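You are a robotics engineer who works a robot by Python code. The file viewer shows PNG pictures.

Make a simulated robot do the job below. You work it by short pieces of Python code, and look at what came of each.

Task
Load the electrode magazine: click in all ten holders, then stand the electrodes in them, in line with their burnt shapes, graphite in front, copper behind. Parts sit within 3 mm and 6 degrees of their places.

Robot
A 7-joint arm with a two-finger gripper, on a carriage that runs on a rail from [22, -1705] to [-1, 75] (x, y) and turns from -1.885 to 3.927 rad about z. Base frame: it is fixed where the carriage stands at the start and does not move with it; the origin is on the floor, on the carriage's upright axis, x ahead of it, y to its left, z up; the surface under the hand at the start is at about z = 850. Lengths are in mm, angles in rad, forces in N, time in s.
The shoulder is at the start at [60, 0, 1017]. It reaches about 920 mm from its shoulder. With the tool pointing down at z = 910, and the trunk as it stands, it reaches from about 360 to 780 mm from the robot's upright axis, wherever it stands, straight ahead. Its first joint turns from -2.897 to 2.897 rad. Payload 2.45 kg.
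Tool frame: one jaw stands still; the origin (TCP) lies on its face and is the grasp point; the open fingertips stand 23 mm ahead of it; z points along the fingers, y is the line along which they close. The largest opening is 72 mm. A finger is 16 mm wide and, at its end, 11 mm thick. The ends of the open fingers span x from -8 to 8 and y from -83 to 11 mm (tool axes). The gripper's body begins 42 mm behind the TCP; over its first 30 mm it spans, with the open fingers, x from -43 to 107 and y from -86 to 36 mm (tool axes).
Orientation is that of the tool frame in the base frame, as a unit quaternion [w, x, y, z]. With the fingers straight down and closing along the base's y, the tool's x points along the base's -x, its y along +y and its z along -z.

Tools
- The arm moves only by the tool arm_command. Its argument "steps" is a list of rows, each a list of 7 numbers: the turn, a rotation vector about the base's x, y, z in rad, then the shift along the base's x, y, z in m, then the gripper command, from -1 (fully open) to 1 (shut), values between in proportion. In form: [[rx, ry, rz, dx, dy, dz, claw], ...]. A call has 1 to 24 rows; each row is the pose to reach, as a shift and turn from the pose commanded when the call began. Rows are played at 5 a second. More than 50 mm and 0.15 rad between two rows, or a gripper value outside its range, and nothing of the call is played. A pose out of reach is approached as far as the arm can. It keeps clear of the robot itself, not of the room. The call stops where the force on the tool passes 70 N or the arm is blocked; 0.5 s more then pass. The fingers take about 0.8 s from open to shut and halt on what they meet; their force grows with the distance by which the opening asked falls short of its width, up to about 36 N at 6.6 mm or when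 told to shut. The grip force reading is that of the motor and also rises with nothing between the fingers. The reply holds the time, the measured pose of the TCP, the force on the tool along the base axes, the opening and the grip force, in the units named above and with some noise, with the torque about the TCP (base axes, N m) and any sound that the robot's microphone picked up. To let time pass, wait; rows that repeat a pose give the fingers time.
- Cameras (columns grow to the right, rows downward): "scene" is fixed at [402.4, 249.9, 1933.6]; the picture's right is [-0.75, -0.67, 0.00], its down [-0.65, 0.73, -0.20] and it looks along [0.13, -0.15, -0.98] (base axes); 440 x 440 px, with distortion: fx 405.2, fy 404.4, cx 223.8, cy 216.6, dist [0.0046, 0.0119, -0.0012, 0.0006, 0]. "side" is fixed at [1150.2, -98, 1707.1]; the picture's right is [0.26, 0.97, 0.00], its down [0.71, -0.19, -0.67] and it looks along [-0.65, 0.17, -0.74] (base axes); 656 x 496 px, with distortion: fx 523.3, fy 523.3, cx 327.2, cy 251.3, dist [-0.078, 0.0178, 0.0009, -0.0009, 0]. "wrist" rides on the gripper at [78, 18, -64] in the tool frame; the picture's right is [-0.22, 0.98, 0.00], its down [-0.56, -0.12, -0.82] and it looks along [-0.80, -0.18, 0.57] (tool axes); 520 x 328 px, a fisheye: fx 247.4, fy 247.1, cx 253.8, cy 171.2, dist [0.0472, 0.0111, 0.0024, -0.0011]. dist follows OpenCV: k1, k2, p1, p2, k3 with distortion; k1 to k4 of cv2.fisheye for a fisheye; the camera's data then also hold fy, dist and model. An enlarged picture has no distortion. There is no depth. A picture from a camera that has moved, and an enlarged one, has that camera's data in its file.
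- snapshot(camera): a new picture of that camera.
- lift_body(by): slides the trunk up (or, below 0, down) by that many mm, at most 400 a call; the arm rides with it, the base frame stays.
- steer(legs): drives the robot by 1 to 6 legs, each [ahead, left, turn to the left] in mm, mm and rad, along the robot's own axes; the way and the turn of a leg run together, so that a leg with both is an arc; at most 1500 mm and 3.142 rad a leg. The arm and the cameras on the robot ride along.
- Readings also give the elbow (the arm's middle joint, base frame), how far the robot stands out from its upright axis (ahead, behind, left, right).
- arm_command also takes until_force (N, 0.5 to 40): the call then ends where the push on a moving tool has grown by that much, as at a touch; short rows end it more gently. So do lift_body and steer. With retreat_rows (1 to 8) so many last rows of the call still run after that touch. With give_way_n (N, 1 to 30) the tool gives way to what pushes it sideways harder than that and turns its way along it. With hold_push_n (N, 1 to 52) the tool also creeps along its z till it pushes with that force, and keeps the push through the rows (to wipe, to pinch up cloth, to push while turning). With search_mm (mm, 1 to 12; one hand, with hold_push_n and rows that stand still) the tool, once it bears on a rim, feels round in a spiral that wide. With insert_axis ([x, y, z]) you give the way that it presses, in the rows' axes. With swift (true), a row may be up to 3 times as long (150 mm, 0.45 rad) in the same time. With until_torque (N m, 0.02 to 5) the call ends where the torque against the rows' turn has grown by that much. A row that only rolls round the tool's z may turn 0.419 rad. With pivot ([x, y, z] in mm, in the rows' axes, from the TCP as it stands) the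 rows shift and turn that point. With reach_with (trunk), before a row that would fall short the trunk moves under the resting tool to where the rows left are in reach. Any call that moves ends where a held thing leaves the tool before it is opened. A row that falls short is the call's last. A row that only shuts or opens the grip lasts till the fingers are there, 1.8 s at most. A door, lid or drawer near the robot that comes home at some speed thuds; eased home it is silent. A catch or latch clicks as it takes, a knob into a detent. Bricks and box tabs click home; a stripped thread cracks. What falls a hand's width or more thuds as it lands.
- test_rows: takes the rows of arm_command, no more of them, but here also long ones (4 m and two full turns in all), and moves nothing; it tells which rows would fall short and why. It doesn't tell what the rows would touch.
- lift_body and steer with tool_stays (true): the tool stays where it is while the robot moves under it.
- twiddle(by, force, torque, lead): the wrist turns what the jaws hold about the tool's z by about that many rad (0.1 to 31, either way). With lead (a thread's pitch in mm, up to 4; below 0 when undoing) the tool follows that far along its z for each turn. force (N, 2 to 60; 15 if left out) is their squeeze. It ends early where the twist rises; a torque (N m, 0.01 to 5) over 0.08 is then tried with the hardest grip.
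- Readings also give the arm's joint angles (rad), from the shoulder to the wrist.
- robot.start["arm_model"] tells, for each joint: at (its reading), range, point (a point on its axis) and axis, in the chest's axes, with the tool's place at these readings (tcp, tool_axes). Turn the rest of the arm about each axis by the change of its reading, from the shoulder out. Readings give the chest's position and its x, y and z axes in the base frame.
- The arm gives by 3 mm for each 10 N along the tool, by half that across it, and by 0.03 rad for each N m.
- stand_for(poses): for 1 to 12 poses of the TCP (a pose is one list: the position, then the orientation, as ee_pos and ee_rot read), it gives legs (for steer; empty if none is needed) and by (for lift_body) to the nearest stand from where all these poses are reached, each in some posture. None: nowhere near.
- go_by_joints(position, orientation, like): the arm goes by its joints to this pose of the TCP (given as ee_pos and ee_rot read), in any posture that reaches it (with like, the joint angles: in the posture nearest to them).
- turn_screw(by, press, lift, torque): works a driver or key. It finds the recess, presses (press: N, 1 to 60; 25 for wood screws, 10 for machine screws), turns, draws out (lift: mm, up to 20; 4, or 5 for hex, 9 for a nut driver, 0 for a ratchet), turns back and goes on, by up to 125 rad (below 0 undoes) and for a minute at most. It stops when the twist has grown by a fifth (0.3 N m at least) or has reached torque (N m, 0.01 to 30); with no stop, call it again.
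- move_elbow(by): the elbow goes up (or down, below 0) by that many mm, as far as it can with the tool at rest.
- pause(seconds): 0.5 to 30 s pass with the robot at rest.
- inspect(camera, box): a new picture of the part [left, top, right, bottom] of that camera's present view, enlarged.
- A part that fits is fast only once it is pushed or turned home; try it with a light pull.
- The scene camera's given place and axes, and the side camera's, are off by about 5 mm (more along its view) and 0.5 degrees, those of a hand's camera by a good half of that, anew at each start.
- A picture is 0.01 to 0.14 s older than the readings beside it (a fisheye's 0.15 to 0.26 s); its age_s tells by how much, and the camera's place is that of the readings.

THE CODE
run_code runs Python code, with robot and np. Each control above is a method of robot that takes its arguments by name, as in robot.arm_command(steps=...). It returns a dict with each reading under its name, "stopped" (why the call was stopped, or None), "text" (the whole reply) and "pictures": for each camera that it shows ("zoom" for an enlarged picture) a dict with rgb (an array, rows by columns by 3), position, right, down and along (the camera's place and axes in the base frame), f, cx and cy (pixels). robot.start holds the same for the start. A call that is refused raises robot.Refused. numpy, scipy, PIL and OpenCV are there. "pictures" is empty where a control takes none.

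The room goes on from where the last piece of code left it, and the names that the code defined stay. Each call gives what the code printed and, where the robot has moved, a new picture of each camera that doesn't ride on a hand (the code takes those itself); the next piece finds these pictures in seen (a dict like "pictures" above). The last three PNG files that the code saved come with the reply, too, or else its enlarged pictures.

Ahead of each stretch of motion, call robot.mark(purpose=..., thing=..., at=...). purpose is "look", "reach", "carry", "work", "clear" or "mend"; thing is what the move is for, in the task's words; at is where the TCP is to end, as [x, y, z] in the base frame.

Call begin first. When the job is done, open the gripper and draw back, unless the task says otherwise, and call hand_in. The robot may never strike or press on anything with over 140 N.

Request:
begin()

```text
The code runs in /workdir/runs/start0.
time: 0.0
ee_pos: [382.9, 12.2, 1103.0]
ee_rot: [0.0, 0.0, 1.0, 0.0]
ft_force: [0.3, 0.1, 0.2]
ft_torque: [0.01, -0.06, 0.01]
opening: 72.0
gripper_force: 0.1
joint angles: [-0.122, -0.028, -0.084, 2.157, -0.328, 1.189, -0.284]
elbow: [86.6, 0.5, 1424.2]
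trunk travel left (down, up): [-500.0, 90.0]
robot x, y, heading: [-1.7, -2.5, 0.0]
stands out: [437.0, 228.0, 286.0, 1917.0]
chest position: [-0.7, 0.4, 1016.9]
chest axes: [[1.0, 0.0, 0.0], [0.0, 1.0, 0.0], [0.0, 0.0, 1.0]]
at 0 s; pictures: scene, side
```

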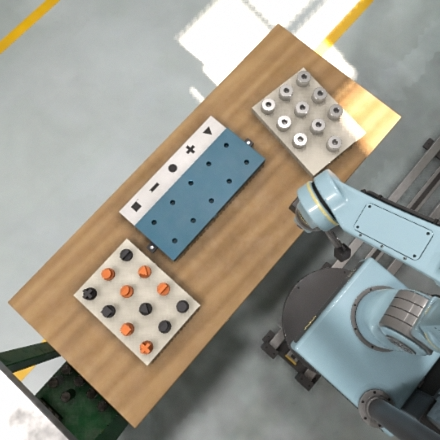

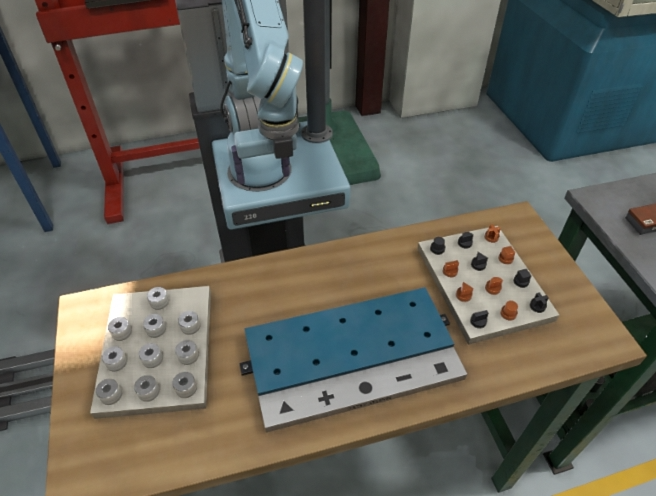

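```python
import numpy as np, cv2, json
from PIL import Image
print(robot.start.keys())
for k,v in robot.start.items():
    if k!='pictures': print(k, v)
for k,v in robot.start['pictures'].items():
    print(k, {a:b for a,b in v.items() if a!='rgb'})
r=robot.inspect(camera='side', box=[80,270,230,420])
print(r['text'])
print({a:b for a,b in r['pictures']['zoom'].items() if a!='rgb'}, r['pictures']['zoom']['rgb'].shape)
r=robot.inspect(camera='side', box=[230,270,480,440])
r=robot.inspect(camera='side', box=[410,210,570,350])
```

```text
dict_keys(['stopped', 'text', 'time', 'ee_pos', 'ee_rot', 'ft_force', 'ft_torque', 'opening', 'gripper_force', 'joint angles', 'elbow', 'trunk travel left (down, up)', 'robot x, y, heading', 'stands out', 'chest position', 'chest axes', 'pictures', 'arm_model'])
stopped None
text time: 0.0
ee_pos: [382.9, 12.2, 1103.0]
ee_rot: [0.0, 0.0, 1.0, 0.0]
ft_force: [0.3, 0.1, 0.2]
ft_torque: [0.01, -0.06, 0.01]
opening: 72.0
gripper_force: 0.1
joint angles: [-0.122, -0.028, -0.084, 2.157, -0.328, 1.189, -0.284]
elbow: [86.6, 0.5, 1424.2]
trunk travel left (down, up): [-500.0, 90.0]
robot x, y, heading: [-1.7, -2.5, 0.0]
stands out: [437.0, 228.0, 286.0, 1917.0]
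chest position: [-0.7, 0.4, 1016.9]
chest axes: [[1.0, 0.0, 0.0], [0.0, 1.0, 0.0], [0.0, 0.0, 1.0]]
time 0.0
ee_pos [382.9, 12.2, 1103.0]
ee_rot [0.0, 0.0, 1.0, 0.0]
ft_force [0.3, 0.1, 0.2]
ft_torque [0.01, -0.06, 0.01]
opening 72.0
gripper_force 0.1
joint angles [-0.122, -0.028, -0.084, 2.157, -0.328, 1.189, -0.284]
elbow [86.6, 0.5, 1424.2]
trunk travel left (down, up) [-500.0, 90.0]
robot x, y, heading [-1.7, -2.5, 0.0]
stands out [437.0, 228.0, 286.0, 1917.0]
chest position [-0.7, 0.4, 1016.9]
chest axes [[1.0, 0.0, 0.0], [0.0, 1.0, 0.0], [0.0, 0.0, 1.0]]
arm_model {'at': [-0.1227, -0.0274, -0.08325, 2.15688, -0.32847, 1.18805, -0.28466], 'range': [[-2.86234, 2.86234], [-1.46608, 2.05949], [-2.56563, 2.56563], [0.03491, 2.56563], [-2.86234, 2.86234], [-2.86234, 2.86234], [-3.00197, 3.00197]], 'point': [[60.0, 0.0, -168.4], [60.0, 0.0, 0.0], [56.7, -0.4, 121.7], [87.2, 0.2, 406.8], [195.4, 4.5, 384.2], [382.1, 12.1, 267.4], [382.1, 12.1, 197.4]], 'axis': [[0.0, 0.0, -1.0], [-0.1225, 0.9925, 0.0], [-0.0272, -0.0033, 0.9996], [-0.0395, 0.9992, 0.0023], [0.8471, 0.0347, -0.5302], [0.2433, 0.831, -0.5002], [0.0, 0.0, -1.0]], 'slides': [False, False, False, False, False, False, False], 'tcp': [382.1, 12.1, 85.8], 'tool_axes': [[-1.0, 0.0001, 0.0], [0.0001, 1.0, 0.0], [0.0, 0.0, -1.0]]}
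scene {'position': array([ 402.4,  249.9, 1933.6]), 'right': array([-0.7451, -0.667 ,  0.    ]), 'down': array([-0.6537,  0.7303, -0.1983]), 'along': array([ 0.1323, -0.1478, -0.9801]), 'f': 405.2, 'cx': 223.8, 'cy': 216.6, 'fy': 404.4, 'dist': array([ 0.0046,  0.0119, -0.0012,  0.0006,  0.    ]), 'model': 'radial', 'age_s': 0.093}
wrist {'position': array([ 302.2,   28.6, 1166.5]), 'right': array([ 2.198e-01,  9.755e-01, -9.000e-04]), 'down': array([ 0.5591, -0.1253,  0.8197]), 'along': array([ 0.7995, -0.1806, -0.5728]), 'f': 247.4, 'cx': 253.8, 'cy': 171.2, 'fy': 247.1, 'dist': array([ 0.0472,  0.0111,  0.0024, -0.0011]), 'model': 'fisheye', 'age_s': 0.21}
side {'position': array([1150.2,  -98. , 1707.1]), 'right': array([0.2551, 0.9669, 0.    ]), 'down': array([ 0.7137, -0.1883, -0.6746]), 'along': array([-0.6523,  0.1721, -0.7382]), 'f': 523.3, 'cx': 327.2, 'cy': 251.3, 'fy': 523.3, 'dist': array([-0.078 ,  0.0178,  0.0009, -0.0009,  0.    ]), 'model': 'radial', 'age_s': 0.096}
3.26 times; it has an f, cx and cy of its own
{'position': array([1150.2,  -98. , 1707.1]), 'right': array([0.2551, 0.9669, 0.    ]), 'down': array([ 0.7137, -0.1883, -0.6746]), 'along': array([-0.6523,  0.1721, -0.7382]), 'f': 1706.4, 'cx': 899.1, 'cy': -61.1, 'age_s': 0.096} (502, 656, 3)
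at 0 s; pictures: 002_zoom.png, 003_zoom.png, 004_zoom.png
```

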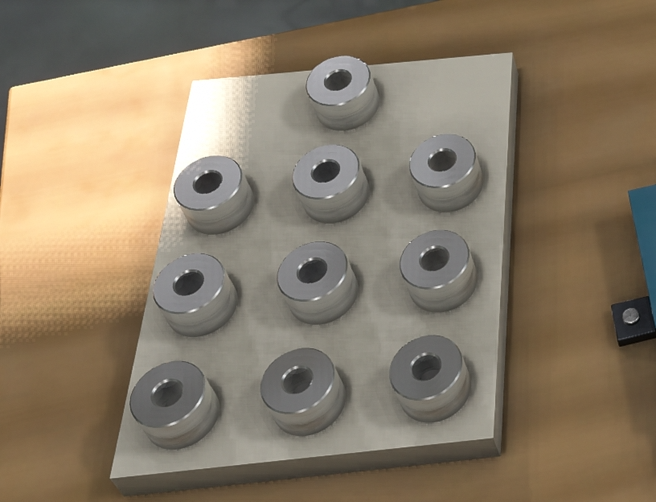

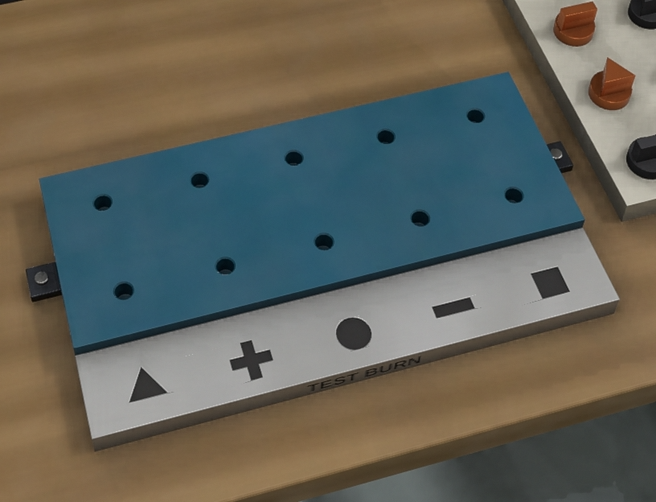

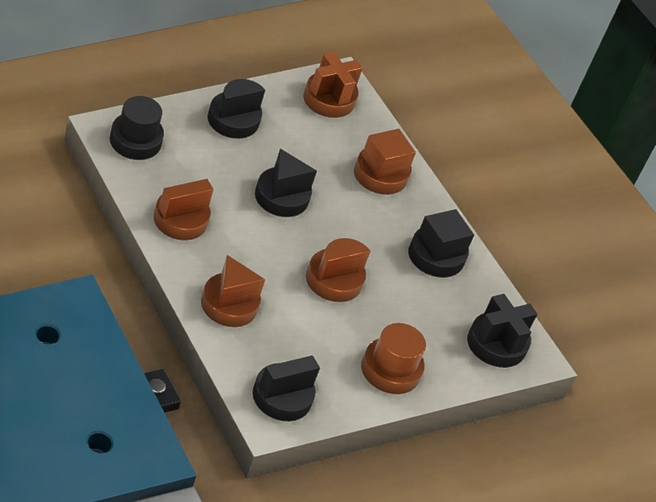

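```python
import pickle, os
def save(name, pic):
    pickle.dump(pic, open(name+'.pkl','wb'))
    Image.fromarray(pic['rgb']).save(name+'.png')
Z={}
def zoom(cam, box, name=None):
    r=robot.inspect(camera=cam, box=box)
    p=r['pictures']['zoom']
    if name: Z[name]=p
    return p
p=zoom('side',[310,350,420,430],'s_txt')
p=zoom('scene',[110,105,275,270],'t_mag')
w=robot.snapshot(camera='wrist')['pictures']
print(w.keys())
Image.fromarray(Z['s_txt']['rgb']).save('a.png')
Image.fromarray(Z['t_mag']['rgb']).save('b.png')
Image.fromarray(w['wrist']['rgb']).resize((1040,656),Image.LANCZOS).save('c.png')
print(os.getcwd(), os.listdir('.'))
```

```text
dict_keys(['wrist'])
/workdir/runs/start0 ['now.json', '.link', '.new', 'a.png', '.mark', 'c.png', '.shown', 'printed.txt', 'pics', 'b.png']
at 0 s; pictures: a.png, b.png, c.png
```

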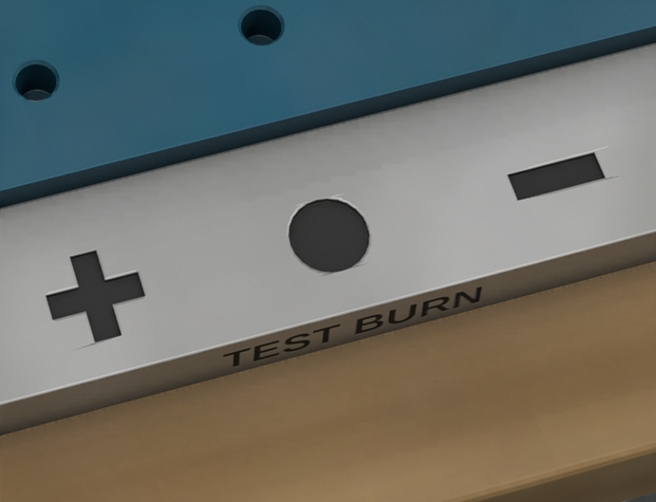

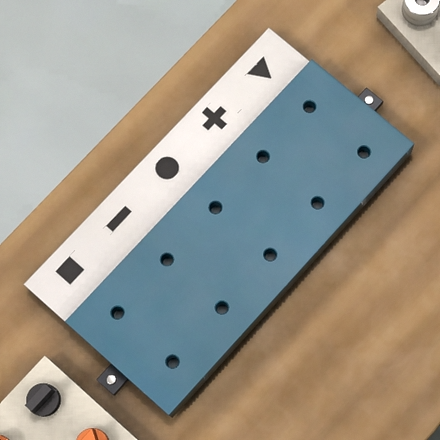

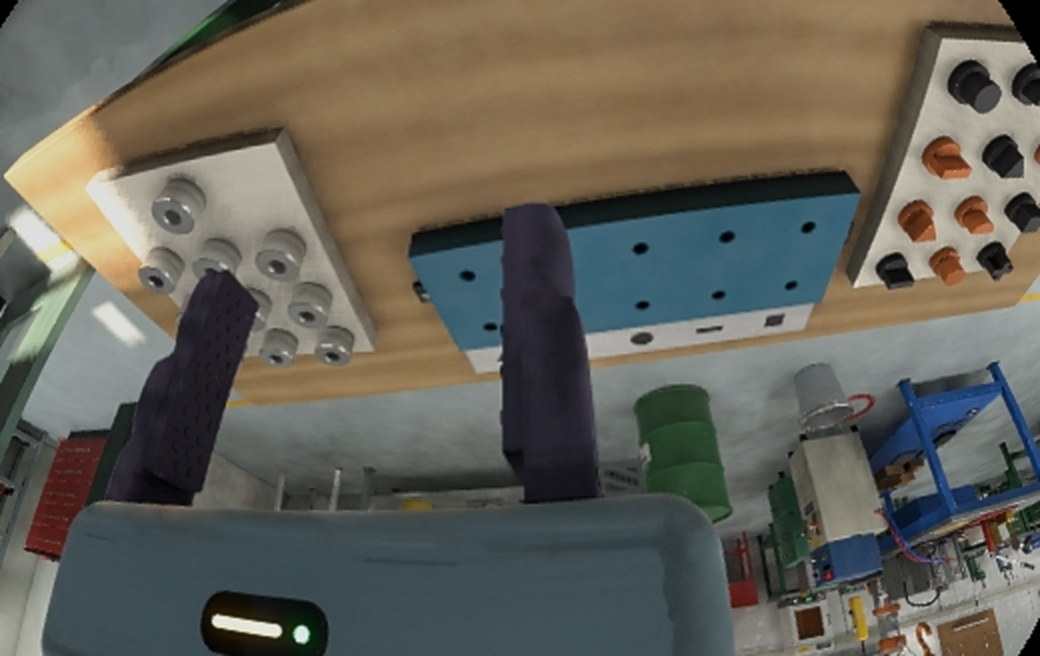

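```python
def show(*ims):
    for n,im in zip('abc',ims):
        if isinstance(im,dict): im=im['rgb']
        Image.fromarray(im).save(n+'.png')
p1=zoom('wrist',[280,70,440,180],'w_mag')
p2=zoom('wrist',[30,55,200,190],'w_hold')
p3=zoom('wrist',[415,5,520,150],'w_el')
for p in (p1,p2,p3): print({a:b for a,b in p.items() if a!='rgb'}, p['rgb'].shape)
show(p1,p2,p3)
```

```text
{'position': array([ 302.2,   28.6, 1166.5]), 'right': array([ 2.198e-01,  9.755e-01, -9.000e-04]), 'down': array([ 0.5591, -0.1253,  0.8197]), 'along': array([ 0.7995, -0.1806, -0.5728]), 'f': 615.1, 'cx': -65.6, 'cy': 405.9, 'age_s': 0.21} (520, 520, 3)
{'position': array([ 302.2,   28.6, 1166.5]), 'right': array([ 2.198e-01,  9.755e-01, -9.000e-04]), 'down': array([ 0.5591, -0.1253,  0.8197]), 'along': array([ 0.7995, -0.1806, -0.5728]), 'f': 488.8, 'cx': 627.8, 'cy': 398.7, 'age_s': 0.21} (520, 520, 3)
{'position': array([ 302.2,   28.6, 1166.5]), 'right': array([ 2.198e-01,  9.755e-01, -9.000e-04]), 'down': array([ 0.5591, -0.1253,  0.8197]), 'along': array([ 0.7995, -0.1806, -0.5728]), 'f': 254.0, 'cx': -25.1, 'cy': 544.7, 'age_s': 0.21} (520, 520, 3)
at 0 s; pictures: a.png, b.png, c.png
```

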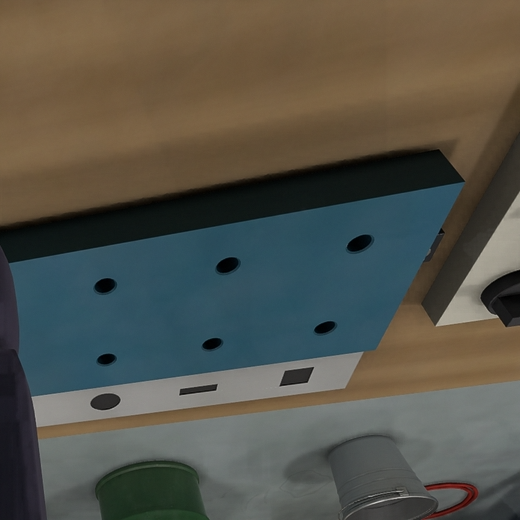

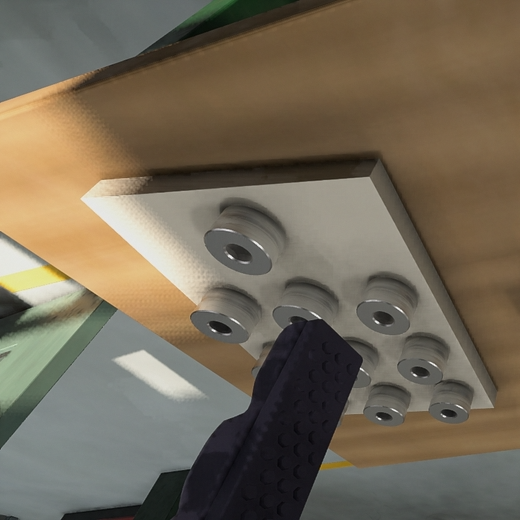

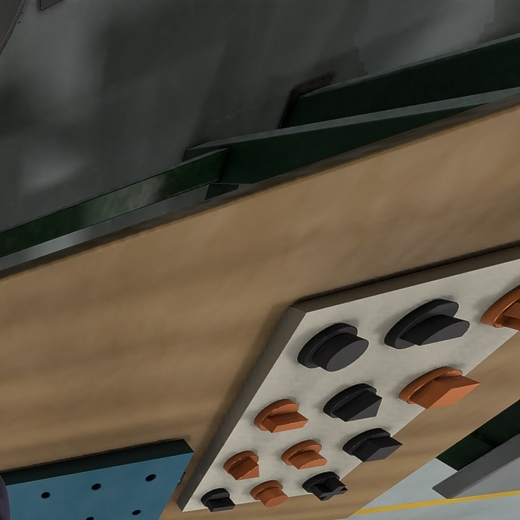

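```python
p1=zoom('scene',[248,62,368,182],'t_hold')
p2=zoom('scene',[70,235,205,370],'t_el')
p3=zoom('side',[100,335,209,418],'s_hold6')
big=lambda p,k=2: cv2.resize(p['rgb'],None,fx=k,fy=k,interpolation=cv2.INTER_CUBIC)
show(big(p1),big(p2),p3)
```

```text
at 0 s; pictures: a.png, b.png, c.png
```

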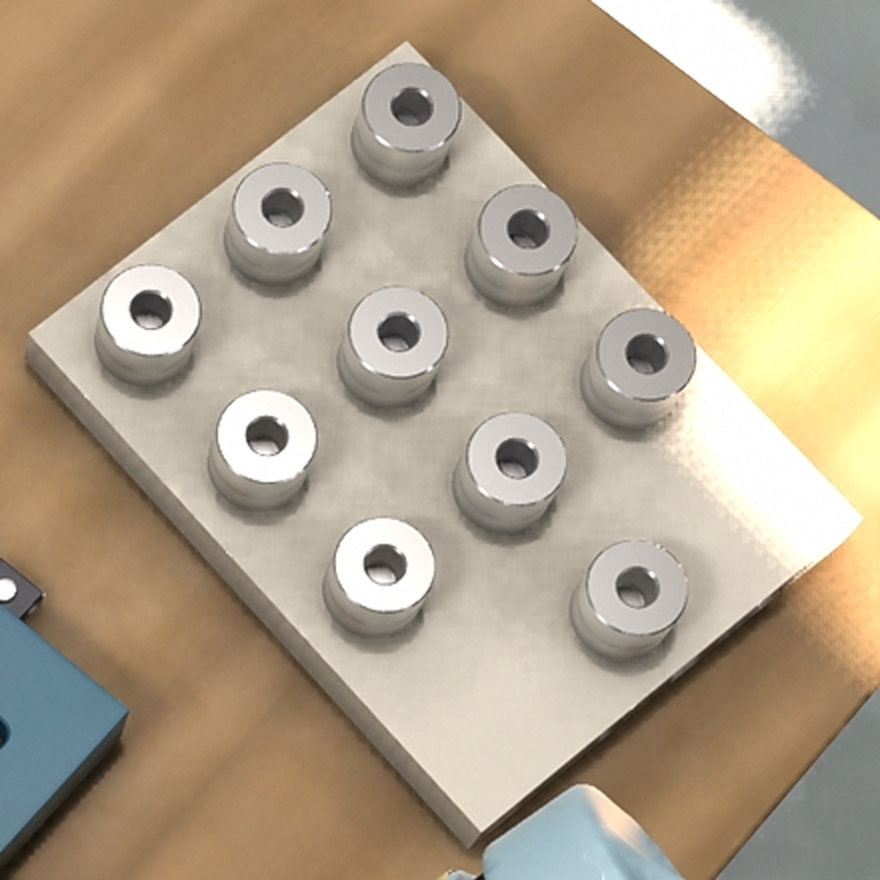

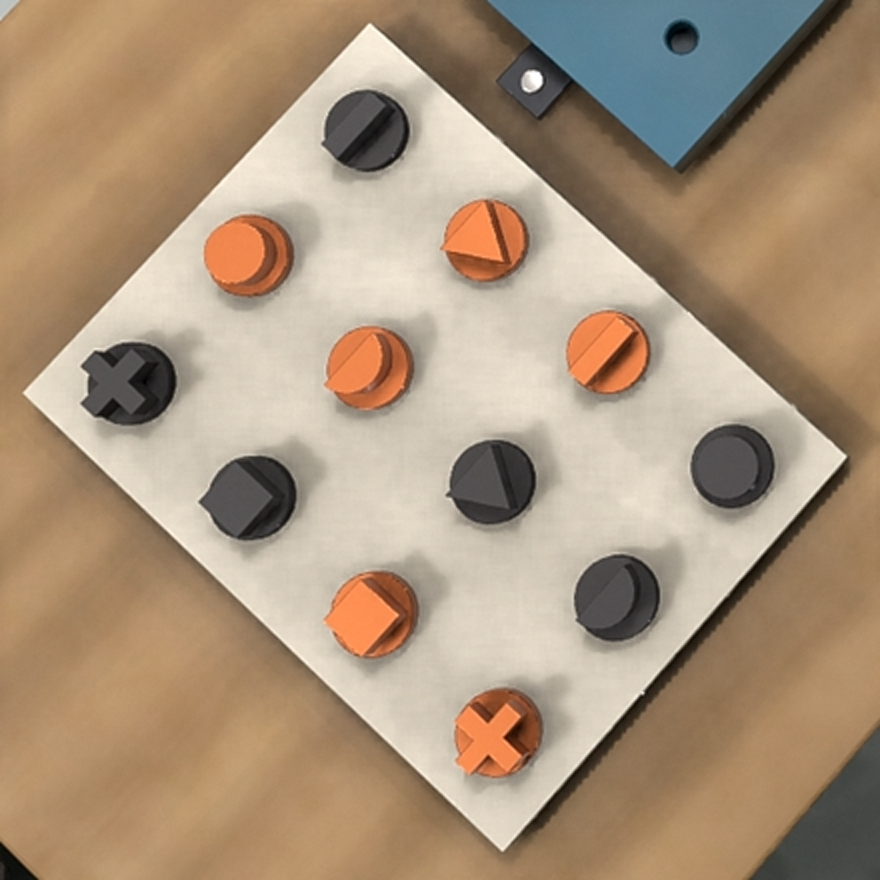

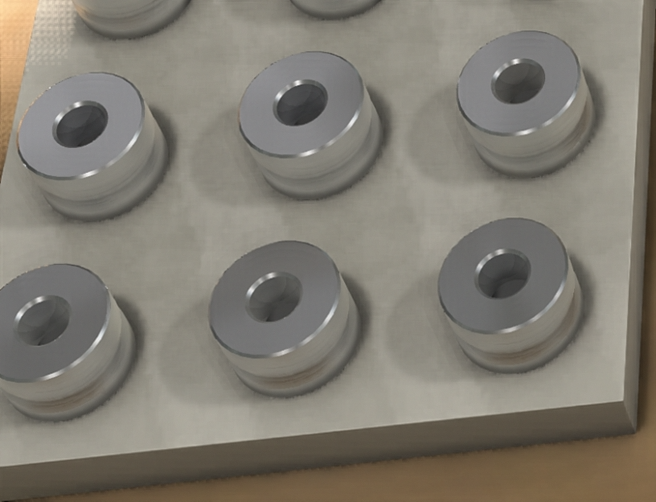

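```python
from scipy.optimize import least_squares
from scipy.spatial.transform import Rotation as Rot
from scipy import ndimage as ndi
def camR(p): 
    M=np.array([p['right'],p['down'],p['along']],float)
    u,s,vt=np.linalg.svd(M); return u@vt
def proj(p,P,R=None,C=None):
    P=np.atleast_2d(P).astype(float)
    R=camR(p) if R is None else R; C=np.array(p['position']) if C is None else C
    q=(P-C)@R.T
    x=q[:,0]/q[:,2]; y=q[:,1]/q[:,2]
    m=p.get('model'); fy=p.get('fy',p['f'])
    if m=='fisheye':
        r=np.hypot(q[:,0],q[:,1]); th=np.arctan2(r,q[:,2]); k=p['dist']
        td=th*(1+k[0]*th**2+k[1]*th**4+k[2]*th**6+k[3]*th**8)
        x=td*q[:,0]/r; y=td*q[:,1]/r
    elif m=='radial':
        k1,k2,p1,p2,k3=p['dist']; r2=x*x+y*y; s=1+k1*r2+k2*r2**2+k3*r2**3
        x,y=x*s+2*p1*x*y+p2*(r2+2*x*x), y*s+p1*(r2+2*y*y)+2*p2*x*y
    return np.c_[p['f']*x+p['cx'], fy*y+p['cy']]
def ray(p,uv,R=None):
    uv=np.atleast_2d(uv).astype(float)
    R=camR(p) if R is None else R
    m=p.get('model'); fy=p.get('fy',p['f'])
    K=np.array([[p['f'],0,p['cx']],[0,fy,p['cy']],[0,0,1]])
    if m=='fisheye': n=cv2.fisheye.undistortPoints(uv[:,None,:],K,np.array(p['dist']))[:,0]
    elif m=='radial': n=cv2.undistortPoints(uv[:,None,:],K,np.array(p['dist']))[:,0]
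    else: n=np.c_[(uv[:,0]-p['cx'])/p['f'],(uv[:,1]-p['cy'])/fy]
    d=np.c_[n,np.ones(len(n))]@R
    return d/np.linalg.norm(d,axis=1)[:,None]
def onz(p,uv,z,R=None,C=None):
    d=ray(p,uv,R); C=np.array(p['position']) if C is None else C
    return C+d*((z-C[2])/d[:,2])[:,None]
def tri(obs):
    A=np.zeros((3,3));b=np.zeros(3)
    for p,uv in obs:
        d=ray(p,uv)[0]; M=np.eye(3)-np.outer(d,d); A+=M; b+=M@p['position']
    X=np.linalg.solve(A,b)
    e=[np.linalg.norm(np.cross(X-p['position'],ray(p,uv)[0])) for p,uv in obs]
    return X.round(1),np.round(e,1)
zoom('side',[80,270,230,420],'s_hold');zoom('side',[230,270,480,440],'s_mag');zoom('side',[410,210,570,350],'s_el')
tm=[(309,106),(263,156),(215,207),(167,259),(117,312),(363,151),(317,202),(270,254),(222,307),(172,361)]
sm=[(124,291),(225,266),(324,242),(420,218),(514,195),(102,203),(200,180),(294,158),(386,137),(476,116)]
wm={2:(106,358),3:(212,344),4:(325,327),7:(105,286),8:(228,265),9:(360,243)}
for i in range(10):
    o=[(Z['t_mag'],tm[i]),(Z['s_mag'],sm[i])]
    print(i,tri(o), tri(o+[(Z['w_mag'],wm[i])]) if i in wm else '')
th=np.array([(411,106),(283,207),(150,309),(528,229),(399,331),(267,435),(646,353),(516,458),(385,564),(637,587)])/2-0.25
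sh=[(166,393),(297,380),(425,367),(188,283),(312,270),(434,258),(207,181),(326,171),(442,160),(337,79)]
wh={6:(217,325),8:(382,317),9:(237,253),5:(420,370),2:(450,412),1:(383,416)}
for i in range(10):
    o=[(Z['t_hold'],th[i]),(Z['s_hold'],sh[i])]
    print(i,tri(o), tri(o+[(Z['w_hold'],wh[i])]) if i in wh else '')
print('tray corners')
for a,b in zip([(407,41),(28,332),(476,836),(863,518)],[(111,478),(496,438),(513,53),(192,81)]):
    print(tri([(Z['t_hold'],np.array(a)/2),(Z['s_hold'],b)]))
for a,b in zip([(370,23),(24,393),(503,851),(846,457)],[(254,458),(576,375),(352,58),(68,116)]):
    print(tri([(Z['t_el'],np.array(a)/2),(Z['s_el'],b)]))
```

```text
0 (array([675.1, -64.3, 877.4]), array([0.5, 0.5])) 
1 (array([674. ,   7.5, 877.5]), array([0.7, 0.7])) 
2 (array([673.6,  79.9, 877.9]), array([1.1, 1.1])) (array([673.7,  78.1, 877.1]), array([2.7, 1.3, 3.5]))
3 (array([672.5, 151.9, 878.4]), array([1.2, 1.2])) (array([672.8, 150.7, 878. ]), array([2.2, 0.9, 2.3]))
4 (array([672. , 224.3, 879.1]), array([1.5, 1.5])) (array([672. , 223.8, 877.7]), array([2.1, 1.3, 1.4]))
5 (array([601.2, -65.5, 876.9]), array([1.1, 1.1])) 
6 (array([600.1,   7.1, 877.5]), array([0.8, 0.8])) 
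7 (array([599.1,  79.1, 877.6]), array([1., 1.])) (array([599.3,  77.3, 876.9]), array([2.6, 1.3, 3.5]))
8 (array([598.3, 151.2, 877.3]), array([1., 1.])) (array([598.4, 150.2, 876.4]), array([1.9, 1. , 2. ]))
9 (array([597.8, 223.6, 878.2]), array([1.5, 1.5])) (array([597.6, 223.4, 876.6]), array([1.9, 1.4, 1.1]))
0 (array([ 643.3, -357.7,  893.5]), array([0.4, 0.4])) 
1 (array([ 652.8, -292.2,  893.4]), array([0., 0.])) (array([ 651.6, -294.4,  897.3]), array([3.8, 4.1, 7.7]))
2 (array([ 663. , -226.5,  894.2]), array([0.4, 0.4])) (array([ 662.1, -228.7,  896.2]), array([3.4, 2.7, 6. ]))
3 (array([ 577.6, -348.2,  892.5]), array([0.3, 0.3])) 
4 (array([ 587.2, -282.4,  893.7]), array([0.1, 0.1])) 
5 (array([ 597.1, -216.8,  894.3]), array([0.3, 0.3])) (array([ 595.7, -219.6,  895.9]), array([3.7, 3.2, 6.9]))
6 (array([ 512. , -338.2,  893.5]), array([0.6, 0.6])) (array([ 509.6, -340.6,  896.5]), array([4.8, 4. , 8.6]))
7 (array([ 521.8, -272.5,  893.1]), array([0.3, 0.3])) 
8 (array([ 531.4, -207.3,  893.5]), array([0.4, 0.4])) (array([ 529.9, -210.2,  895.9]), array([4.3, 3.6, 7.8]))
9 (array([ 455.8, -263.2,  893.4]), array([0.9, 0.9])) (array([ 454.4, -265.3,  897.4]), array([4.7, 3.7, 8.1]))
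tray corners
(array([ 668.6, -393.5,  866.2]), array([0.3, 0.3]))
(array([ 698.3, -198.4,  868.5]), array([0.6, 0.6]))
(array([ 439.7, -160.2,  865.7]), array([1.6, 1.6]))
(array([ 410.1, -356.3,  865.2]), array([0.5, 0.5]))
(array([697.1, 303.8, 869.8]), array([1.8, 1.8]))
(array([694.2, 499.5, 871.7]), array([2.6, 2.6]))
(array([433.9, 497.9, 869.1]), array([2.3, 2.3]))
(array([435.7, 301.3, 869.2]), array([2.3, 2.3]))
at 0 s; pictures: 014_zoom.png, 015_zoom.png, 016_zoom.png
```

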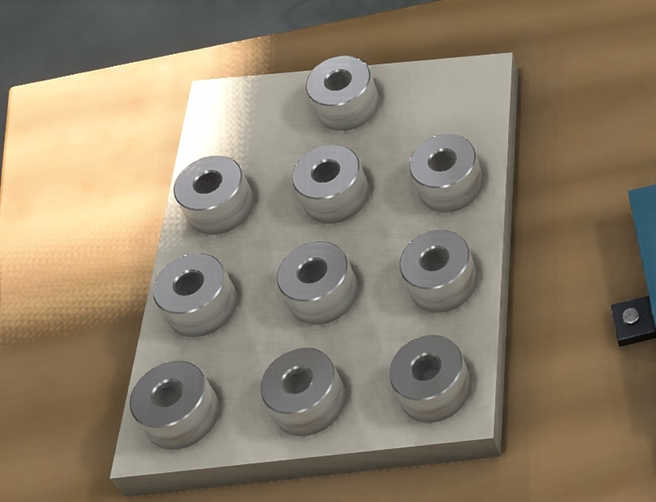

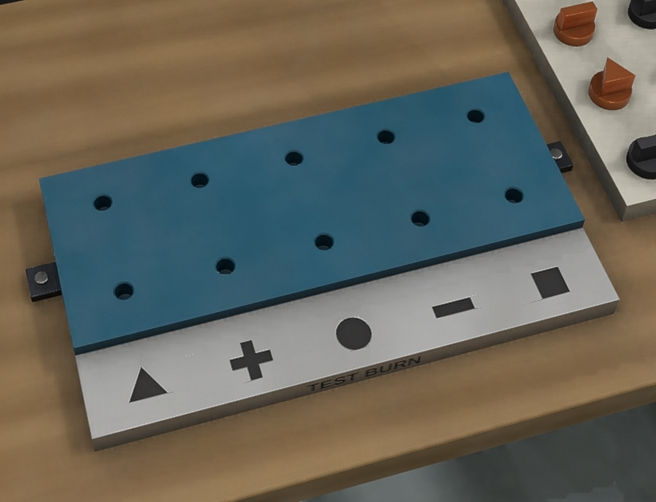

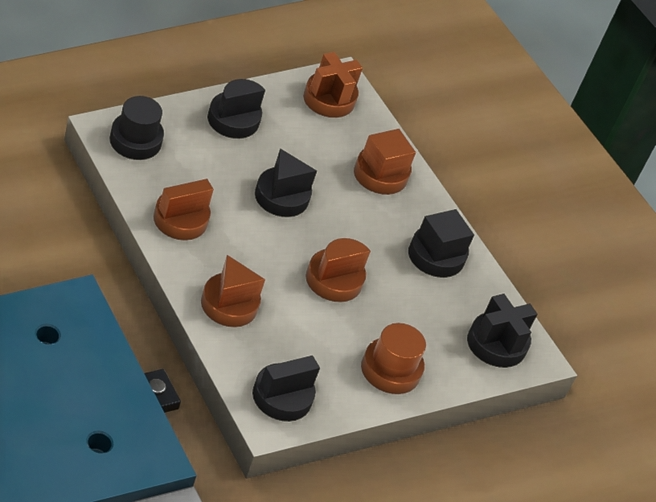

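```python
base={'scene':robot.start['pictures']['scene'],'side':robot.start['pictures']['side']}
def zoom_at(cam,P,half=None):
    uv=proj(base[cam],P)[0]
    hw,hh=(36,36) if cam=='scene' else (54,41)
    if half: hw,hh=half
    W,H=(440,440) if cam=='scene' else (656,496)
    u=int(np.clip(round(uv[0]),hw,W-hw)); v=int(np.clip(round(uv[1]),hh,H-hh))
    return zoom(cam,[u-hw,v-hh,u+hw,v+hh])
mag0=np.array([[675.1-0.78*j-74*i, -64.5+72.15*j-0.8*i, 877.6] for i in range(2) for j in range(5)])
hold0=np.array([[643.3,-357.7],[652.8,-292.2],[663,-226.5],[577.6,-348.2],[587.2,-282.4],[597.1,-216.8],[512,-338.2],[521.8,-272.5],[531.4,-207.3],[455.8,-263.2]]); hold0=np.c_[hold0,np.full(10,893.5)]
el_names=['g_bar','c_round','g_cross','c_tri','c_half','g_square','c_bar','g_tri','c_square','g_round','g_half','c_cross']
el0=np.array([[663.5-65.5*i-0.7*j, 336+65.5*j-0.7*i, 898] for i in range(4) for j in range(3)])
T={}
for cam in ('scene','side'):
    for i,P in enumerate(mag0): T[cam,'m',i]=zoom_at(cam,P)
    for i,P in enumerate(hold0): T[cam,'h',i]=zoom_at(cam,P)
    for i,P in enumerate(el0): T[cam,'e',i]=zoom_at(cam,P)
    for i in range(5): T[cam,'b',i]=zoom_at(cam,mag0[i]+[68,0,-8])
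def ortho(p,c,z,half=30,res=0.2,R=None,C=None):
    # picture: right=+y, down=+x
    g=np.arange(-half,half+1e-6,res)
    X,Y=np.meshgrid(c[0]+g,c[1]+g,indexing='ij')
    uv=proj(p,np.c_[X.ravel(),Y.ravel(),np.full(X.size,z)],R,C).astype(np.float32)
    return cv2.remap(p['rgb'],uv[:,0].reshape(X.shape),uv[:,1].reshape(X.shape),cv2.INTER_CUBIC)
def grid(ims,n):
    ims=list(ims)
    while len(ims)%n: ims.append(np.zeros_like(ims[0]))
    return np.vstack([np.hstack(ims[i:i+n]) for i in range(0,len(ims),n)])
A=grid([ortho(T[c,'h',i],hold0[i],893.5,30,0.3) for c in('scene','side') for i in range(10)],5)
B=grid([ortho(T[c,'e',i],el0[i],898,30,0.3) for c in('scene','side') for i in range(12)],6)
Cc=grid([ortho(T[c,'m',i],mag0[i],877.6,15,0.15) for c in('scene','side') for i in range(10)],5)
show(A,B,Cc)
print(T['scene','h',0]['f'],T['side','h',0]['f'])
```

```text
2479.5 3008.6
at 0 s; pictures: a.png, b.png, c.png
```

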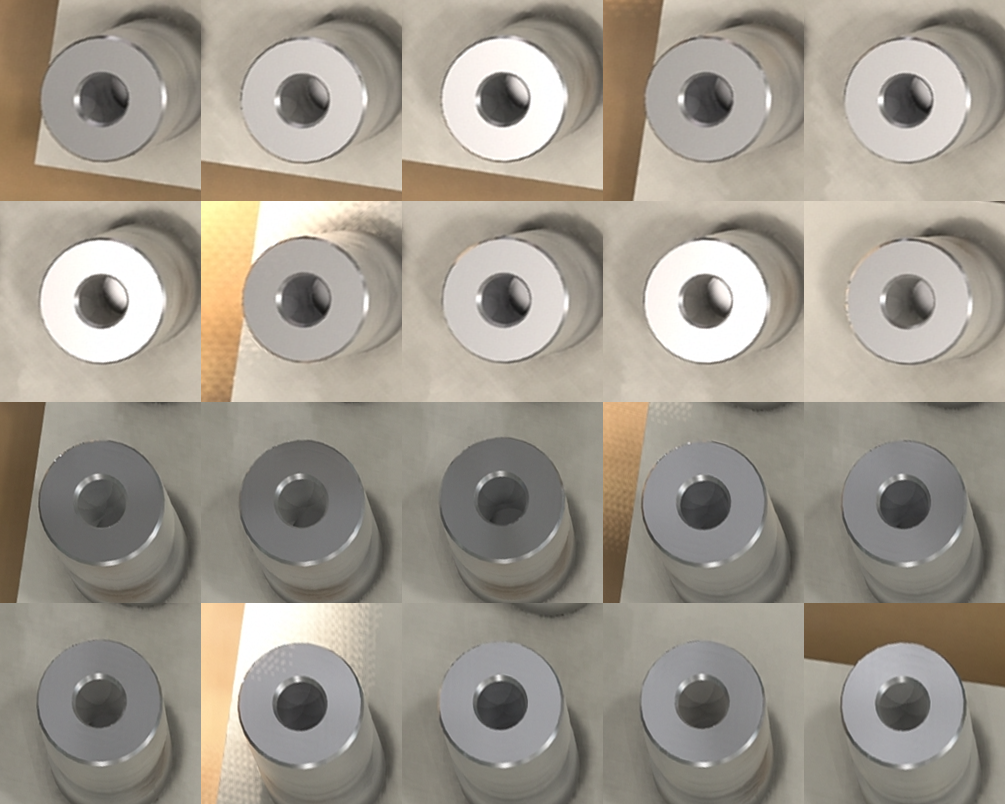

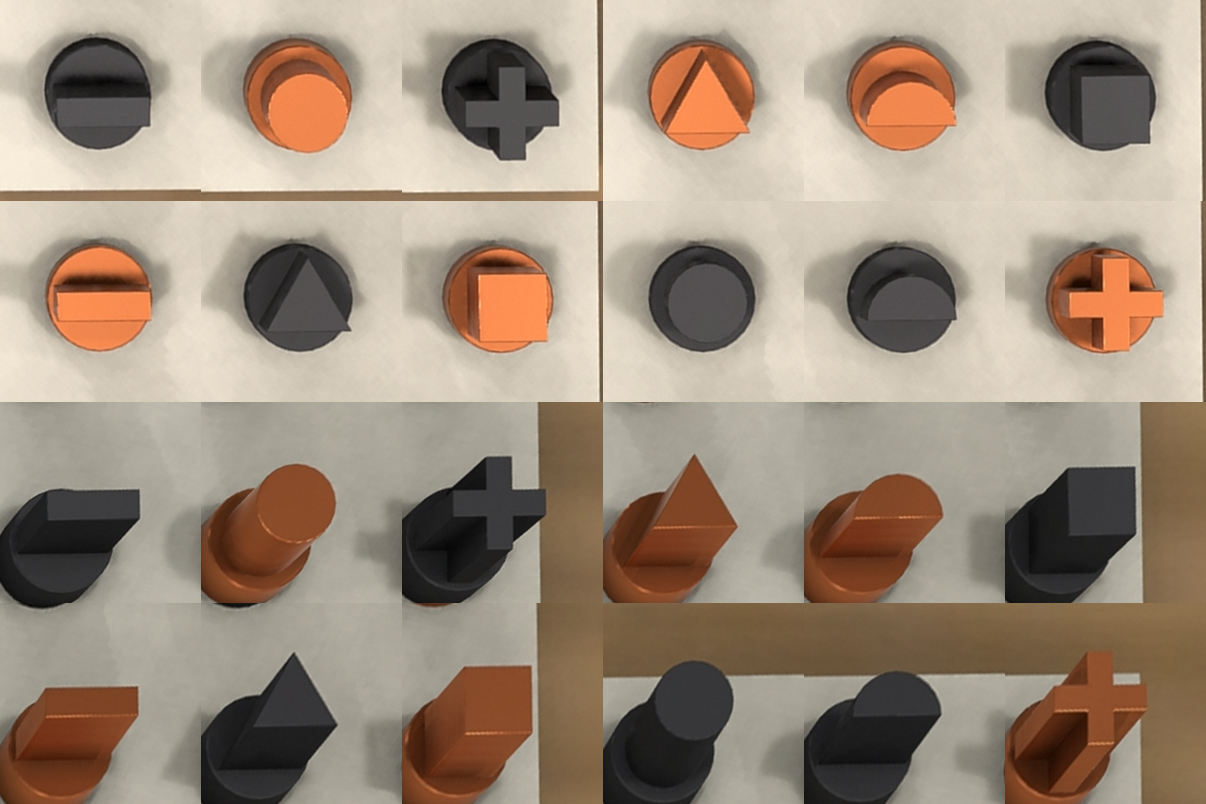

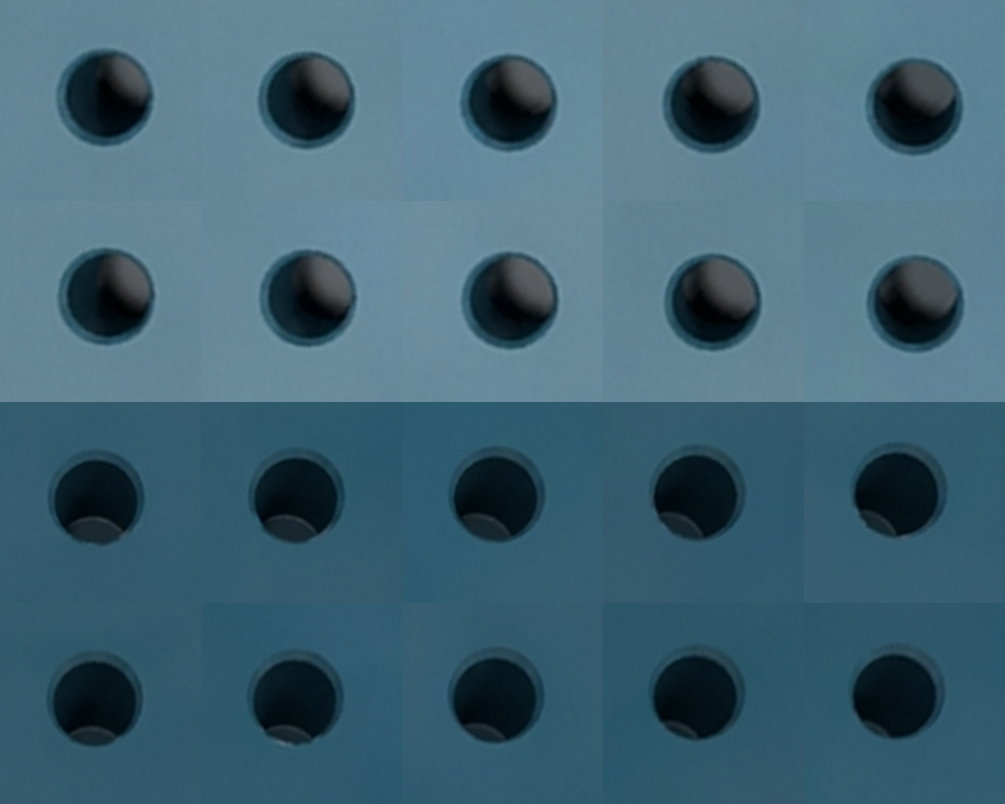

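```python
def sample(p,P,R=None,C=None):
    uv=proj(p,P,R,C)
    im=p['rgb'].astype(np.float32)
    out=np.stack([ndi.map_coordinates(im[...,k],[uv[:,1],uv[:,0]],order=1,mode='nearest') for k in range(3)],-1)
    ok=(uv[:,0]>1)&(uv[:,1]>1)&(uv[:,0]<im.shape[1]-2)&(uv[:,1]<im.shape[0]-2)
    return out,ok
def fit_circle(p,c,z,r0,side,R=None,C=None,win=(2.5,1.2,0.8),n=72,thr=8,mask=None):
    # side=+1: plain face lies outside of the edge; -1: inside. Finds the first edge met from the plain face.
    c=np.array(c[:2],float); r=r0
    ang=np.linspace(0,2*np.pi,n,endpoint=False); D=np.c_[np.cos(ang),np.sin(ang)]
    for w in win:
        s=np.arange(w+0.6,-w-0.6,-0.05)*side
        pts=c+D[:,None,:]*(r+s)[None,:,None]
        v,ok=sample(p,np.c_[pts.reshape(-1,2),np.full(n*len(s),z)],R,C)
        v=v.reshape(n,len(s),3); ok=ok.reshape(n,-1).all(1)
        g=np.linalg.norm(ndi.gaussian_filter1d(v,3,axis=1,order=1),axis=2)*20
        E=[]
        for k in range(n):
            if not ok[k] or (mask is not None and not mask(ang[k])): continue
            gg=g[k]; m=gg.max()
            if m<thr: continue
            idx=[j for j in range(2,len(s)-2) if gg[j]>=gg[j-1] and gg[j]>=gg[j+1] and gg[j]>max(thr,0.25*m)]
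            if idx: E.append(pts[k,idx[0]])
        E=np.array(E)
        if len(E)<12: return None
        f=lambda q: np.r_[np.linalg.norm(E-q[:2],axis=1)-q[2],0.3*(q[2]-r0)]
        q=least_squares(f,np.r_[c,r],loss='cauchy',f_scale=0.12).x
        c=q[:2]; r=q[2]
    res=f(q)[:-1]
    return np.r_[c,z],r,(np.abs(res)<0.25).sum()/n
for cam in('scene','side'):
    for i in range(10):
        a=fit_circle(T[cam,'m',i],mag0[i],877.6,7.2,+1)
        b=fit_circle(T[cam,'h',i],hold0[i],893.5,8.1,+1)
        d=fit_circle(T[cam,'h',i],hold0[i],893.5,18.1,-1)
        print(cam,i,a[0][:2].round(2),round(a[1],2),round(a[2],2),'|',b[0][:2].round(2),round(b[1],2),round(b[2],2),'|',d[0][:2].round(2),round(d[1],2),round(d[2],2))
```

```text
scene 0 [674.69 -63.86] 7.26 0.96 | [ 643.01 -357.42] 8.26 0.94 | [ 642.96 -357.33] 18.17 0.86
scene 1 [674.3    8.44] 7.28 1.0 | [ 652.92 -291.94] 8.28 0.97 | [ 652.85 -291.81] 18.17 0.9
scene 2 [673.93  80.76] 7.26 1.0 | [ 662.73 -226.36] 8.27 0.96 | [ 662.7  -226.29] 18.25 0.97
scene 3 [673.4  153.13] 7.27 1.0 | [ 577.32 -347.44] 8.27 0.92 | [ 577.3  -347.38] 18.18 0.9
scene 4 [672.93 225.59] 7.27 0.99 | [ 587.24 -281.98] 8.28 0.97 | [ 587.23 -281.91] 18.2 0.99
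scene 5 [600.35 -64.43] 7.27 1.0 | [ 597.05 -216.57] 8.25 0.97 | [ 597.01 -216.46] 18.29 0.99
scene 6 [599.84   7.83] 7.26 1.0 | [ 511.52 -337.55] 8.3 1.0 | [ 511.55 -337.38] 18.12 0.79
scene 7 [599.41  80.12] 7.26 1.0 | [ 521.44 -272.07] 8.29 0.99 | [ 521.41 -271.99] 18.23 0.89
scene 8 [598.87 152.51] 7.27 1.0 | [ 531.32 -206.66] 8.23 0.97 | [ 531.37 -206.59] 18.3 1.0
scene 9 [598.34 224.94] 7.28 1.0 | [ 455.86 -262.21] 8.29 0.89 | [ 455.92 -262.12] 18.18 0.96
side 0 [674.36 -65.15] 7.2 0.85 | [ 642.74 -357.72] 8.13 0.81 | [ 642.95 -357.69] 18.18 0.81
side 1 [673.26   6.92] 7.2 0.86 | [ 652.28 -292.3 ] 8.19 0.92 | [ 652.4 -292.3] 18.22 0.76
side 2 [672.29  78.99] 7.21 0.92 | [ 661.79 -226.85] 8.26 0.9 | [ 661.77 -226.89] 18.25 0.78
side 3 [671.24 151.1 ] 7.18 0.9 | [ 577.56 -348.2 ] 8.26 0.94 | [ 577.67 -348.16] 18.15 0.94
side 4 [670.11 223.36] 7.18 0.81 | [ 586.92 -282.74] 8.25 0.97 | [ 587.07 -282.72] 18.13 0.89
side 5 [600.3  -66.15] 7.2 0.86 | [ 596.27 -217.21] 8.24 0.96 | [ 596.47 -217.18] 18.14 0.93
side 6 [599.28   5.97] 7.19 0.86 | [ 511.96 -338.68] 8.26 0.97 | [ 512.  -338.7] 18.22 0.92
side 7 [598.24  78.07] 7.2 0.9 | [ 521.47 -273.18] 8.26 1.0 | [ 521.56 -273.15] 18.19 0.96
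side 8 [597.03 150.25] 7.16 0.9 | [ 530.76 -207.74] 8.24 0.99 | [ 530.93 -207.73] 18.13 0.88
side 9 [596.09 222.28] 7.17 0.79 | [ 455.85 -263.73] 8.24 0.97 | [ 455.88 -263.71] 18.21 0.96
at 0 s; pictures: none, as the robot has not moved
```

```python
for k in range(3):
    r=robot.snapshot(camera='wrist'); print({a:b for a,b in r.items() if a!='pictures'}, r['pictures']['wrist']['position'], r['pictures']['wrist']['along'])
def wzoom(wp,P,half=30):
    uv=proj(wp,P)[0]
    u=int(np.clip(round(uv[0]),half,520-half)); v=int(np.clip(round(uv[1]),half,328-half))
    return zoom('wrist',[u-half,v-half,u+half,v+half])
wp=r['pictures']['wrist']
W0={}
for i in (0,2,3,4,5,7,8,9): W0['m',i]=wzoom(wp,mag0[i])
for i in (1,2,5,6,8,9): W0['h',i]=wzoom(wp,hold0[i])
el0[:,2]=903
for i in (0,1,3,4,6,7,9): W0['e',i]=wzoom(wp,el0[i])
print([round(p['f']) for p in W0.values()])
P0={'m':mag0,'h':hold0,'e':el0}
show(grid([ortho(p,P0[k][i],P0[k][i][2],30,0.3) for (k,i),p in W0.items()],6),
     grid([ortho(T[c,'e',i],el0[i],903,30,0.3) for c in('scene','side') for i in range(12)],6),
     grid([ortho(T[c,'b',i],mag0[i]+[68,0,0],869,30,0.3) for c in('scene','side') for i in range(5)],5))
```

```text
{'stopped': None, 'text': 'taken', 'taken': ''} [ 302.2   28.6 1166.5] [ 0.7995 -0.1806 -0.5728]
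{'stopped': None, 'text': 'taken', 'taken': ''} [ 302.2   28.6 1166.5] [ 0.7995 -0.1806 -0.5728]
{'stopped': None, 'text': 'taken', 'taken': ''} [ 302.2   28.6 1166.5] [ 0.7995 -0.1806 -0.5728]
[1940, 1940, 1758, 1525, 1940, 1908, 1660, 1387, 1766, 1918, 1844, 1321, 1709, 1300, 1132, 939, 984, 807, 808, 741, 309]
at 0 s; pictures: a.png, b.png, c.png
```

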